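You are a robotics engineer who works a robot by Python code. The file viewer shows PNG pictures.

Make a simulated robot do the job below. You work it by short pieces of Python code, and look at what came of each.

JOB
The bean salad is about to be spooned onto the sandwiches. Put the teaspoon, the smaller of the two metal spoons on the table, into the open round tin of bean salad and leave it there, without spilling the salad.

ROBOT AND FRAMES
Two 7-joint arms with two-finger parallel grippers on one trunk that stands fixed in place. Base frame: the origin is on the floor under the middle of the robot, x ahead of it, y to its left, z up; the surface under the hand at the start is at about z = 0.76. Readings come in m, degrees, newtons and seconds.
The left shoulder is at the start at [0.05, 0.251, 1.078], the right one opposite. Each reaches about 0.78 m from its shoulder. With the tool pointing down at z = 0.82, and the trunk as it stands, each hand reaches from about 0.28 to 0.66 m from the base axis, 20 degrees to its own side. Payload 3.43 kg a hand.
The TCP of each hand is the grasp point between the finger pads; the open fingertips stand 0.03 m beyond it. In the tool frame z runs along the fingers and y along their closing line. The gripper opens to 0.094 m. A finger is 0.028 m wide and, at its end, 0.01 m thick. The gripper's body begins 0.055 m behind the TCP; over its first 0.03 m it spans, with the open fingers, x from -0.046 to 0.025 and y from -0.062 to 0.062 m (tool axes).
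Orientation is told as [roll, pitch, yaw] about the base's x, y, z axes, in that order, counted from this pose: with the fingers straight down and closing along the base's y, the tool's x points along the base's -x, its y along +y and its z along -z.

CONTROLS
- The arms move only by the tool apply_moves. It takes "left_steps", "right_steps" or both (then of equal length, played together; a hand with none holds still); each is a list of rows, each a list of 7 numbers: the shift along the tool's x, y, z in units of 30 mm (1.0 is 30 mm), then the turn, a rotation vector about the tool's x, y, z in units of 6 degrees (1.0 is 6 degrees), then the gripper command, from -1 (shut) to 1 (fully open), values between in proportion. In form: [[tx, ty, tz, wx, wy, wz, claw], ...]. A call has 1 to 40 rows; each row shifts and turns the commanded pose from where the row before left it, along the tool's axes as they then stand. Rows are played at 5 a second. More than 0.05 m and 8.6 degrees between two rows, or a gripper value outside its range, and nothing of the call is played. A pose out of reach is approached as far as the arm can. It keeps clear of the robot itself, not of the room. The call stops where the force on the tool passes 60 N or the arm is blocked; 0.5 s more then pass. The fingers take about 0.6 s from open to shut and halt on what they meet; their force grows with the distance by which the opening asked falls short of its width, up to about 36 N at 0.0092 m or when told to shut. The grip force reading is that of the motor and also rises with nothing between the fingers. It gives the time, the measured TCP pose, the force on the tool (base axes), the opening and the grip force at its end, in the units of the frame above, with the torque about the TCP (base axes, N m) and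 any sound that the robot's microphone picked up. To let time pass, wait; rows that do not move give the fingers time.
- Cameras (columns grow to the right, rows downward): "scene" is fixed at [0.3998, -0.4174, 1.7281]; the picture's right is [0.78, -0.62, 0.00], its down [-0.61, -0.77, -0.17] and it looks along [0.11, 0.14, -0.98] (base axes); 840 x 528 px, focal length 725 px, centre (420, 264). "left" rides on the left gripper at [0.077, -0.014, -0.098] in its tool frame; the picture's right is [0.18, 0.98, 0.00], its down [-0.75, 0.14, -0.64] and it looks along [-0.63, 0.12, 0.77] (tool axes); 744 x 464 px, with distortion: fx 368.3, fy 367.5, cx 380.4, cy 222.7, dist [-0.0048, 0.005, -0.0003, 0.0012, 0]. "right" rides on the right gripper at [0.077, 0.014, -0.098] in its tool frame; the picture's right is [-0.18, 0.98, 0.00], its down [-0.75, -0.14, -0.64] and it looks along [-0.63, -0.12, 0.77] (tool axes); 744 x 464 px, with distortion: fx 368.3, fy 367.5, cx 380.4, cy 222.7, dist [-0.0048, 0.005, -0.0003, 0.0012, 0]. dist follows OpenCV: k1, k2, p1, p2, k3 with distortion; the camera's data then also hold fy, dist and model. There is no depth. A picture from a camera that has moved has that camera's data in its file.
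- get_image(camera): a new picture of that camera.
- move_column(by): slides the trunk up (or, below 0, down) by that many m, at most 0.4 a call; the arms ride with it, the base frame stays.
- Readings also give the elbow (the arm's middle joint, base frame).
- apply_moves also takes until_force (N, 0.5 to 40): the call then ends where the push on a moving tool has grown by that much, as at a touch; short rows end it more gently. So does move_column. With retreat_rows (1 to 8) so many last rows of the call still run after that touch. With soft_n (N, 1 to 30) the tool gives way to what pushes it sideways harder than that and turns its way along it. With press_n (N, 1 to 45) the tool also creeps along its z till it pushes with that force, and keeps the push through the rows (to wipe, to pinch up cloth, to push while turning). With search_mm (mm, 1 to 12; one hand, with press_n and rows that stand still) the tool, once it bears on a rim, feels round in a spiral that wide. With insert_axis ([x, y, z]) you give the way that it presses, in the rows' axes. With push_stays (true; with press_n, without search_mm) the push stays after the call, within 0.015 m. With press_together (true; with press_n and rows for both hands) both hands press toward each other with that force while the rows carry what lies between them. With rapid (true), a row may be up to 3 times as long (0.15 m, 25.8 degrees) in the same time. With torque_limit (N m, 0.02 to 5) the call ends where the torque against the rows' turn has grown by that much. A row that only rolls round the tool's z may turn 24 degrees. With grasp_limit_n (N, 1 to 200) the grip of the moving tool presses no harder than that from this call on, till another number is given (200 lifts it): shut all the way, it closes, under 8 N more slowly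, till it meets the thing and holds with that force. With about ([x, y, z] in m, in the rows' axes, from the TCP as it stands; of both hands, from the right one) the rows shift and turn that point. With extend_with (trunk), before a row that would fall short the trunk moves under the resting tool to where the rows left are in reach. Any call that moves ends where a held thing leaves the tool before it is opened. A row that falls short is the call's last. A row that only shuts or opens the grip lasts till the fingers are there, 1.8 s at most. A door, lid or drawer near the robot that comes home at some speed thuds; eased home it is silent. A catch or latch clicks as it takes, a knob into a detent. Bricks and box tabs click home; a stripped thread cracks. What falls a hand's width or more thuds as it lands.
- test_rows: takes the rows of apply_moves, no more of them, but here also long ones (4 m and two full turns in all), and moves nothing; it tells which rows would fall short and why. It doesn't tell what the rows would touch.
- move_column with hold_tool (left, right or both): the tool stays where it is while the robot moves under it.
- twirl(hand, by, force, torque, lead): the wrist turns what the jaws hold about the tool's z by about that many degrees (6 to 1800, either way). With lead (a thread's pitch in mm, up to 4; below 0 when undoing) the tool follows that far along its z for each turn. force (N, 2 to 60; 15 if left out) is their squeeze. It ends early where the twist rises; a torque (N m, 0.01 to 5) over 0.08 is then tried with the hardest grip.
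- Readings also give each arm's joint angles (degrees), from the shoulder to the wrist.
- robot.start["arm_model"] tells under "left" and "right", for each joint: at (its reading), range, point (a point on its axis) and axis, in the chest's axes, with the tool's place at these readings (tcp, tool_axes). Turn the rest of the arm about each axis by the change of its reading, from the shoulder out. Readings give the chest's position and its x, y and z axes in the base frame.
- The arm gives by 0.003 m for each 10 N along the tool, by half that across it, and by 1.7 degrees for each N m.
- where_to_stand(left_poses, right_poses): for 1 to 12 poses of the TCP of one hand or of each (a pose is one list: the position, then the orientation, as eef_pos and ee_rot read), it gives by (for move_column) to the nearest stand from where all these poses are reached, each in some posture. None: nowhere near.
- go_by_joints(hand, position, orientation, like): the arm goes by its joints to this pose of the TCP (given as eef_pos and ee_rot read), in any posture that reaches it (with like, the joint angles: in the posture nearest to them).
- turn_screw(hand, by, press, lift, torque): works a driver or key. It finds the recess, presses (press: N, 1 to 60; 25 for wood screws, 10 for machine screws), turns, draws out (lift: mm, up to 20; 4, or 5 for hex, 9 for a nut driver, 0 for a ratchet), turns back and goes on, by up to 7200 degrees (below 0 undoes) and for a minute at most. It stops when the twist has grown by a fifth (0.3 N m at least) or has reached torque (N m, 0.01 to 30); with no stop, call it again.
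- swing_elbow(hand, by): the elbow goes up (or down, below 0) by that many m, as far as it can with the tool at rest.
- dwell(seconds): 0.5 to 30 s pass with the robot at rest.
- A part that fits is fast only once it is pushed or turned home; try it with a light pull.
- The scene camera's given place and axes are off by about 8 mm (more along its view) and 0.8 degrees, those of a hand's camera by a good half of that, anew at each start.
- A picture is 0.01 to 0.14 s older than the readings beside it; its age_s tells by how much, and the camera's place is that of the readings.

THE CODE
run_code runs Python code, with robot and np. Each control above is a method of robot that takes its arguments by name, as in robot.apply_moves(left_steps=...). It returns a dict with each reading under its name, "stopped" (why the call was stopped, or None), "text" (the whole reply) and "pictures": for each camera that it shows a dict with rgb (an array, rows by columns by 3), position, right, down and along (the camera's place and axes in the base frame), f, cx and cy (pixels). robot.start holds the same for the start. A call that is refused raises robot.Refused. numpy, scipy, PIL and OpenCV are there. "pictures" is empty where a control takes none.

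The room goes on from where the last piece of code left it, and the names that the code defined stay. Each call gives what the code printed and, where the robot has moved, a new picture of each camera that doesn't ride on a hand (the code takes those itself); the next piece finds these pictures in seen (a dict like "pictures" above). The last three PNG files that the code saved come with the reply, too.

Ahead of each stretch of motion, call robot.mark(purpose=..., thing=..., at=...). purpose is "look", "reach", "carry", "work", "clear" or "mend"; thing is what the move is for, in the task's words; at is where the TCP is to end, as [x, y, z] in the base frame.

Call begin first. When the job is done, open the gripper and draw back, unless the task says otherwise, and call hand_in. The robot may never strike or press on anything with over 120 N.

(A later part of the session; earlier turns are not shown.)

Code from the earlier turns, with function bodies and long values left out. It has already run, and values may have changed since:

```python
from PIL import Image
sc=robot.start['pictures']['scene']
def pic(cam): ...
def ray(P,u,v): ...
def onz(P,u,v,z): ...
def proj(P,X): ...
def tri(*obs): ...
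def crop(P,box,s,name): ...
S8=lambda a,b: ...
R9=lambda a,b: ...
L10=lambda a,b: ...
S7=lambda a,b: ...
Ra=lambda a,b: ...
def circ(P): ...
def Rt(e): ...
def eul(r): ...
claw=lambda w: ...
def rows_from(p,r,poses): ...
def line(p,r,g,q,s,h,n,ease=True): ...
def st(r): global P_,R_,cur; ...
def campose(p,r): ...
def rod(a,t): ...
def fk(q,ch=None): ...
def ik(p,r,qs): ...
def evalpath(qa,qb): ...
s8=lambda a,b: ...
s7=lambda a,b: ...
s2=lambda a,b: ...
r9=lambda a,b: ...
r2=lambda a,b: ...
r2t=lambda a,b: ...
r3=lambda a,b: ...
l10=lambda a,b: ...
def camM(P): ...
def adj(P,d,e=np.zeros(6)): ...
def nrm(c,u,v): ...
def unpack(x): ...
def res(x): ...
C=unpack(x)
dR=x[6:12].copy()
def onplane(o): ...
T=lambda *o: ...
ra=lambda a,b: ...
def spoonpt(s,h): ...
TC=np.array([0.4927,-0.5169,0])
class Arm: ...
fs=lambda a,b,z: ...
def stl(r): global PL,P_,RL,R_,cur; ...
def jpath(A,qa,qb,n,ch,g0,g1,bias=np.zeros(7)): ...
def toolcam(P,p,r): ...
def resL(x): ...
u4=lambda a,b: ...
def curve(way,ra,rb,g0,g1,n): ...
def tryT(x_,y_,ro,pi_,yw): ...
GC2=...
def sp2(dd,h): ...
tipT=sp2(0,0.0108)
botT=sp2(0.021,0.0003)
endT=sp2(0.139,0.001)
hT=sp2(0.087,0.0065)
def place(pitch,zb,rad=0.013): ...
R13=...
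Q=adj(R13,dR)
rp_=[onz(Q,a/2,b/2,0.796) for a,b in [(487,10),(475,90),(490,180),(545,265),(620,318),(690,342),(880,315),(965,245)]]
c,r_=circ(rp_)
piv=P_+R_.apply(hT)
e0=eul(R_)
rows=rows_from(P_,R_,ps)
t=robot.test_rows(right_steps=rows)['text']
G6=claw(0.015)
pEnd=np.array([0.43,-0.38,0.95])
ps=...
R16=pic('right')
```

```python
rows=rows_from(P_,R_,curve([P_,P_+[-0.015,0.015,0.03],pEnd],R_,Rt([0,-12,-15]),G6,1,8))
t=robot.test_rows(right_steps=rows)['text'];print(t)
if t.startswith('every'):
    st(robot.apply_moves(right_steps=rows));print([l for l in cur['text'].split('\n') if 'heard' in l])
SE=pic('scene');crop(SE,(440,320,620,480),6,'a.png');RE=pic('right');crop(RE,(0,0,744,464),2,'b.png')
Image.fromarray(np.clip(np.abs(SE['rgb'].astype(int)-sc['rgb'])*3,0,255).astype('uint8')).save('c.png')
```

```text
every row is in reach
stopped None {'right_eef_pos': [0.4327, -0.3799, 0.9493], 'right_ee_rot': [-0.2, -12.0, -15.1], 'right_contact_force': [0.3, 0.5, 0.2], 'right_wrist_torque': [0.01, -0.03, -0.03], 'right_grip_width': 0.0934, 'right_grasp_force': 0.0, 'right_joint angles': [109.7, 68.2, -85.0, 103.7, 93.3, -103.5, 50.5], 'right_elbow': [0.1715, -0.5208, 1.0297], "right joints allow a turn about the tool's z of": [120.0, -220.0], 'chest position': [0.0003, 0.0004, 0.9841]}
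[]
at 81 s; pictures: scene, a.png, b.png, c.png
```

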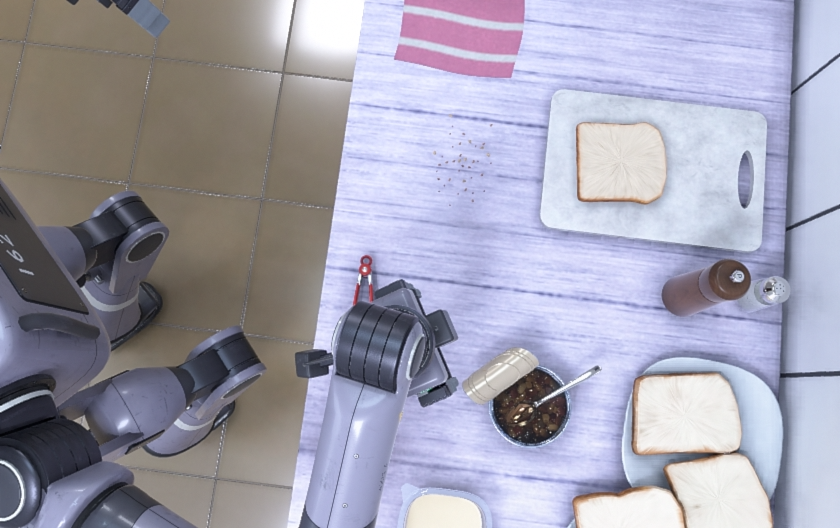

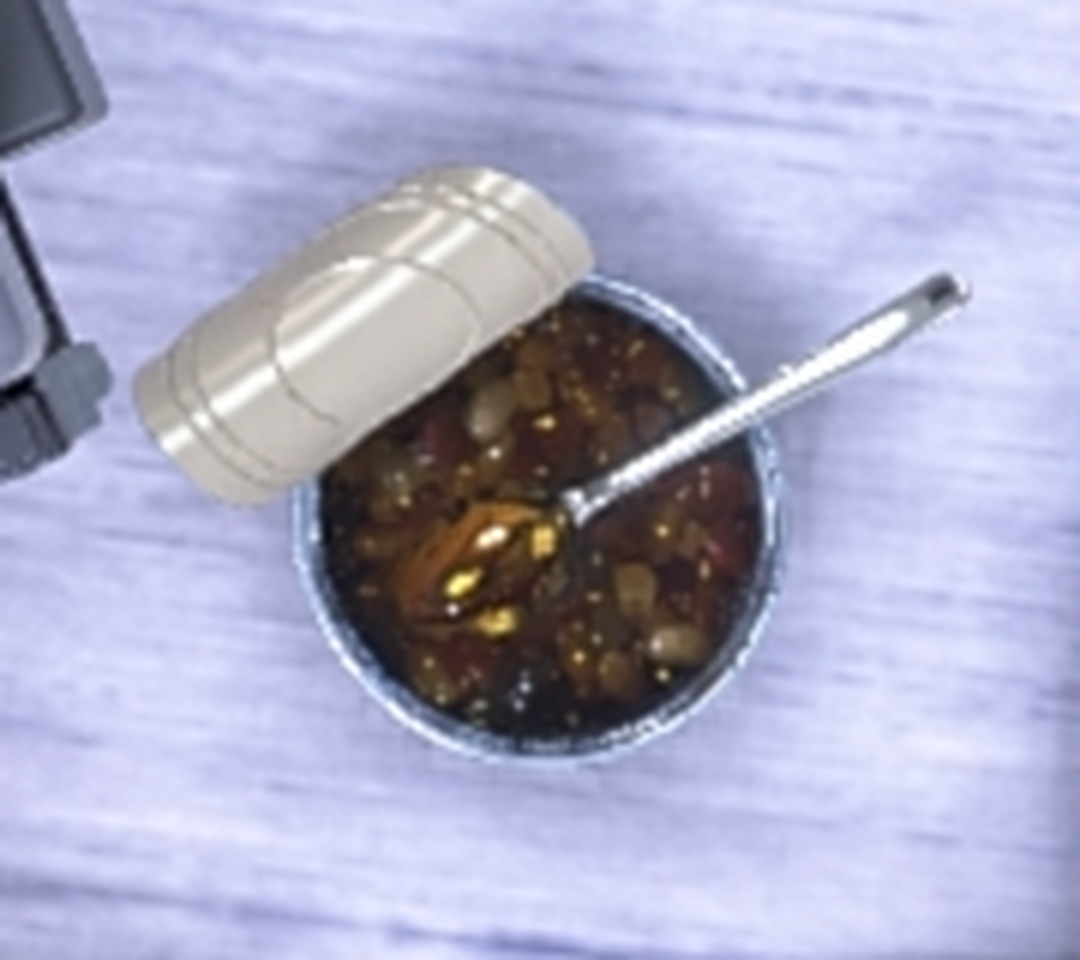

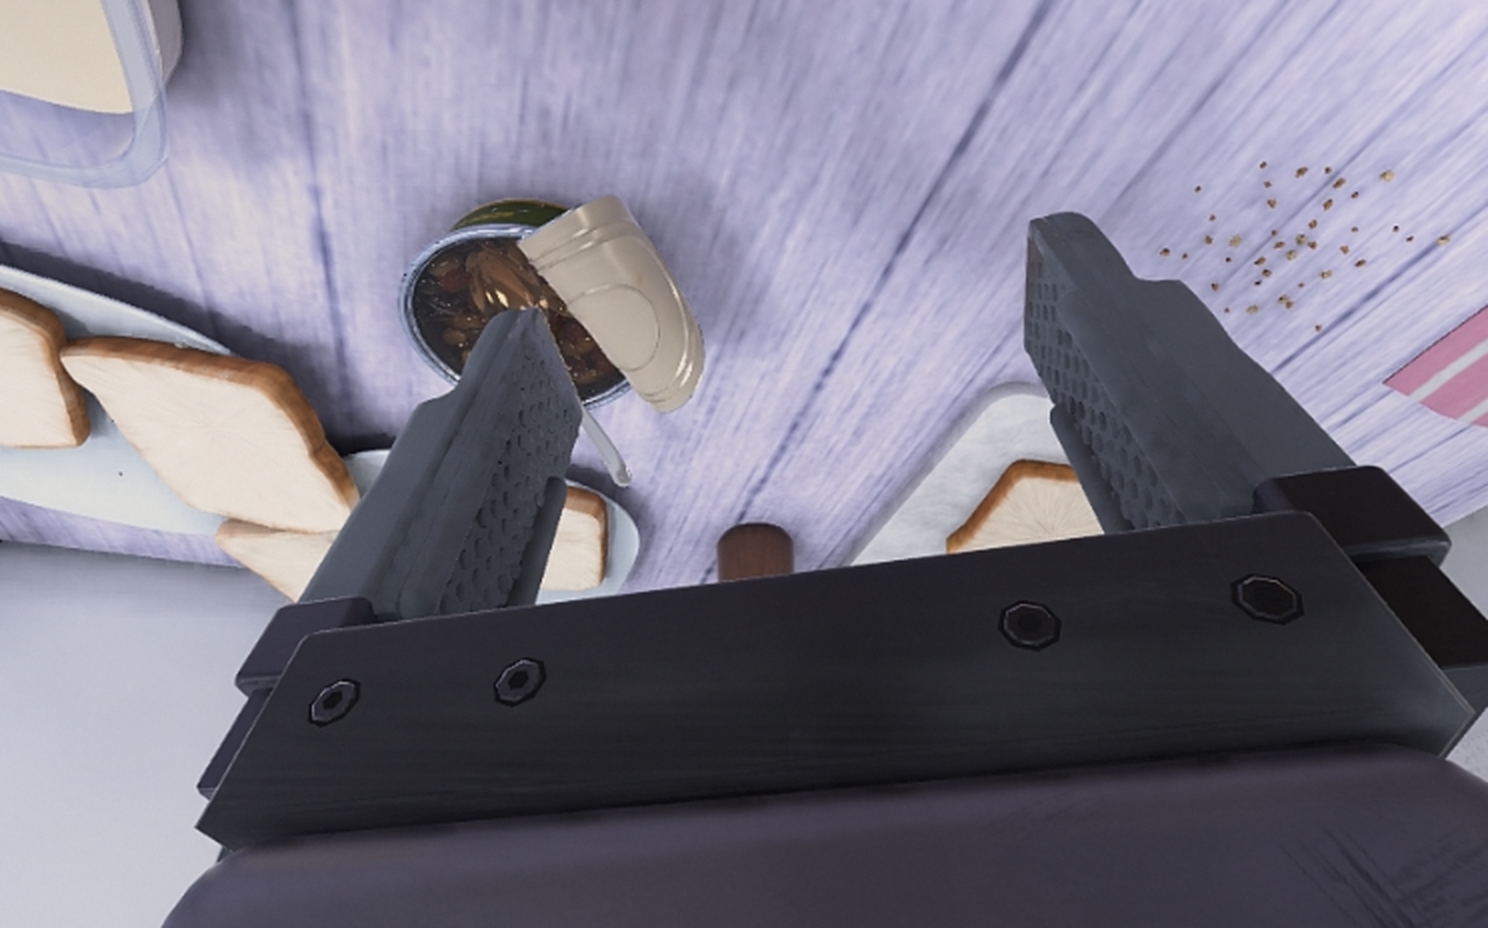

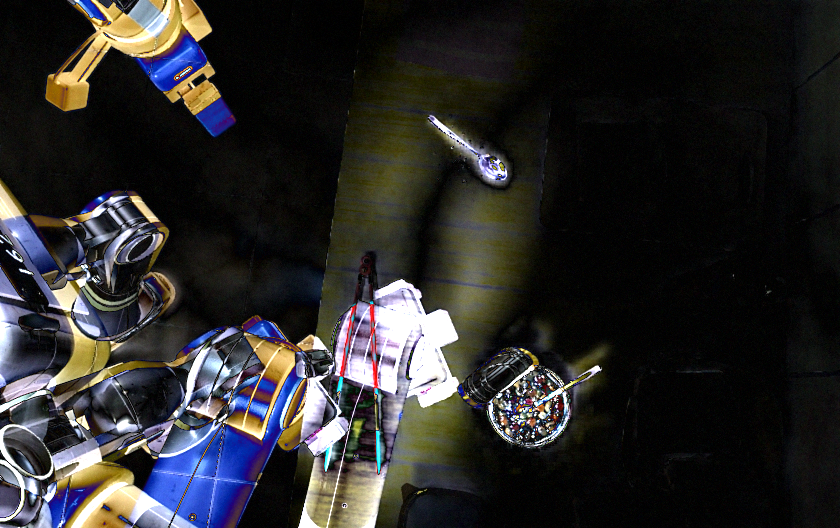

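Request:
hand_in()

```text
Handed in.
```

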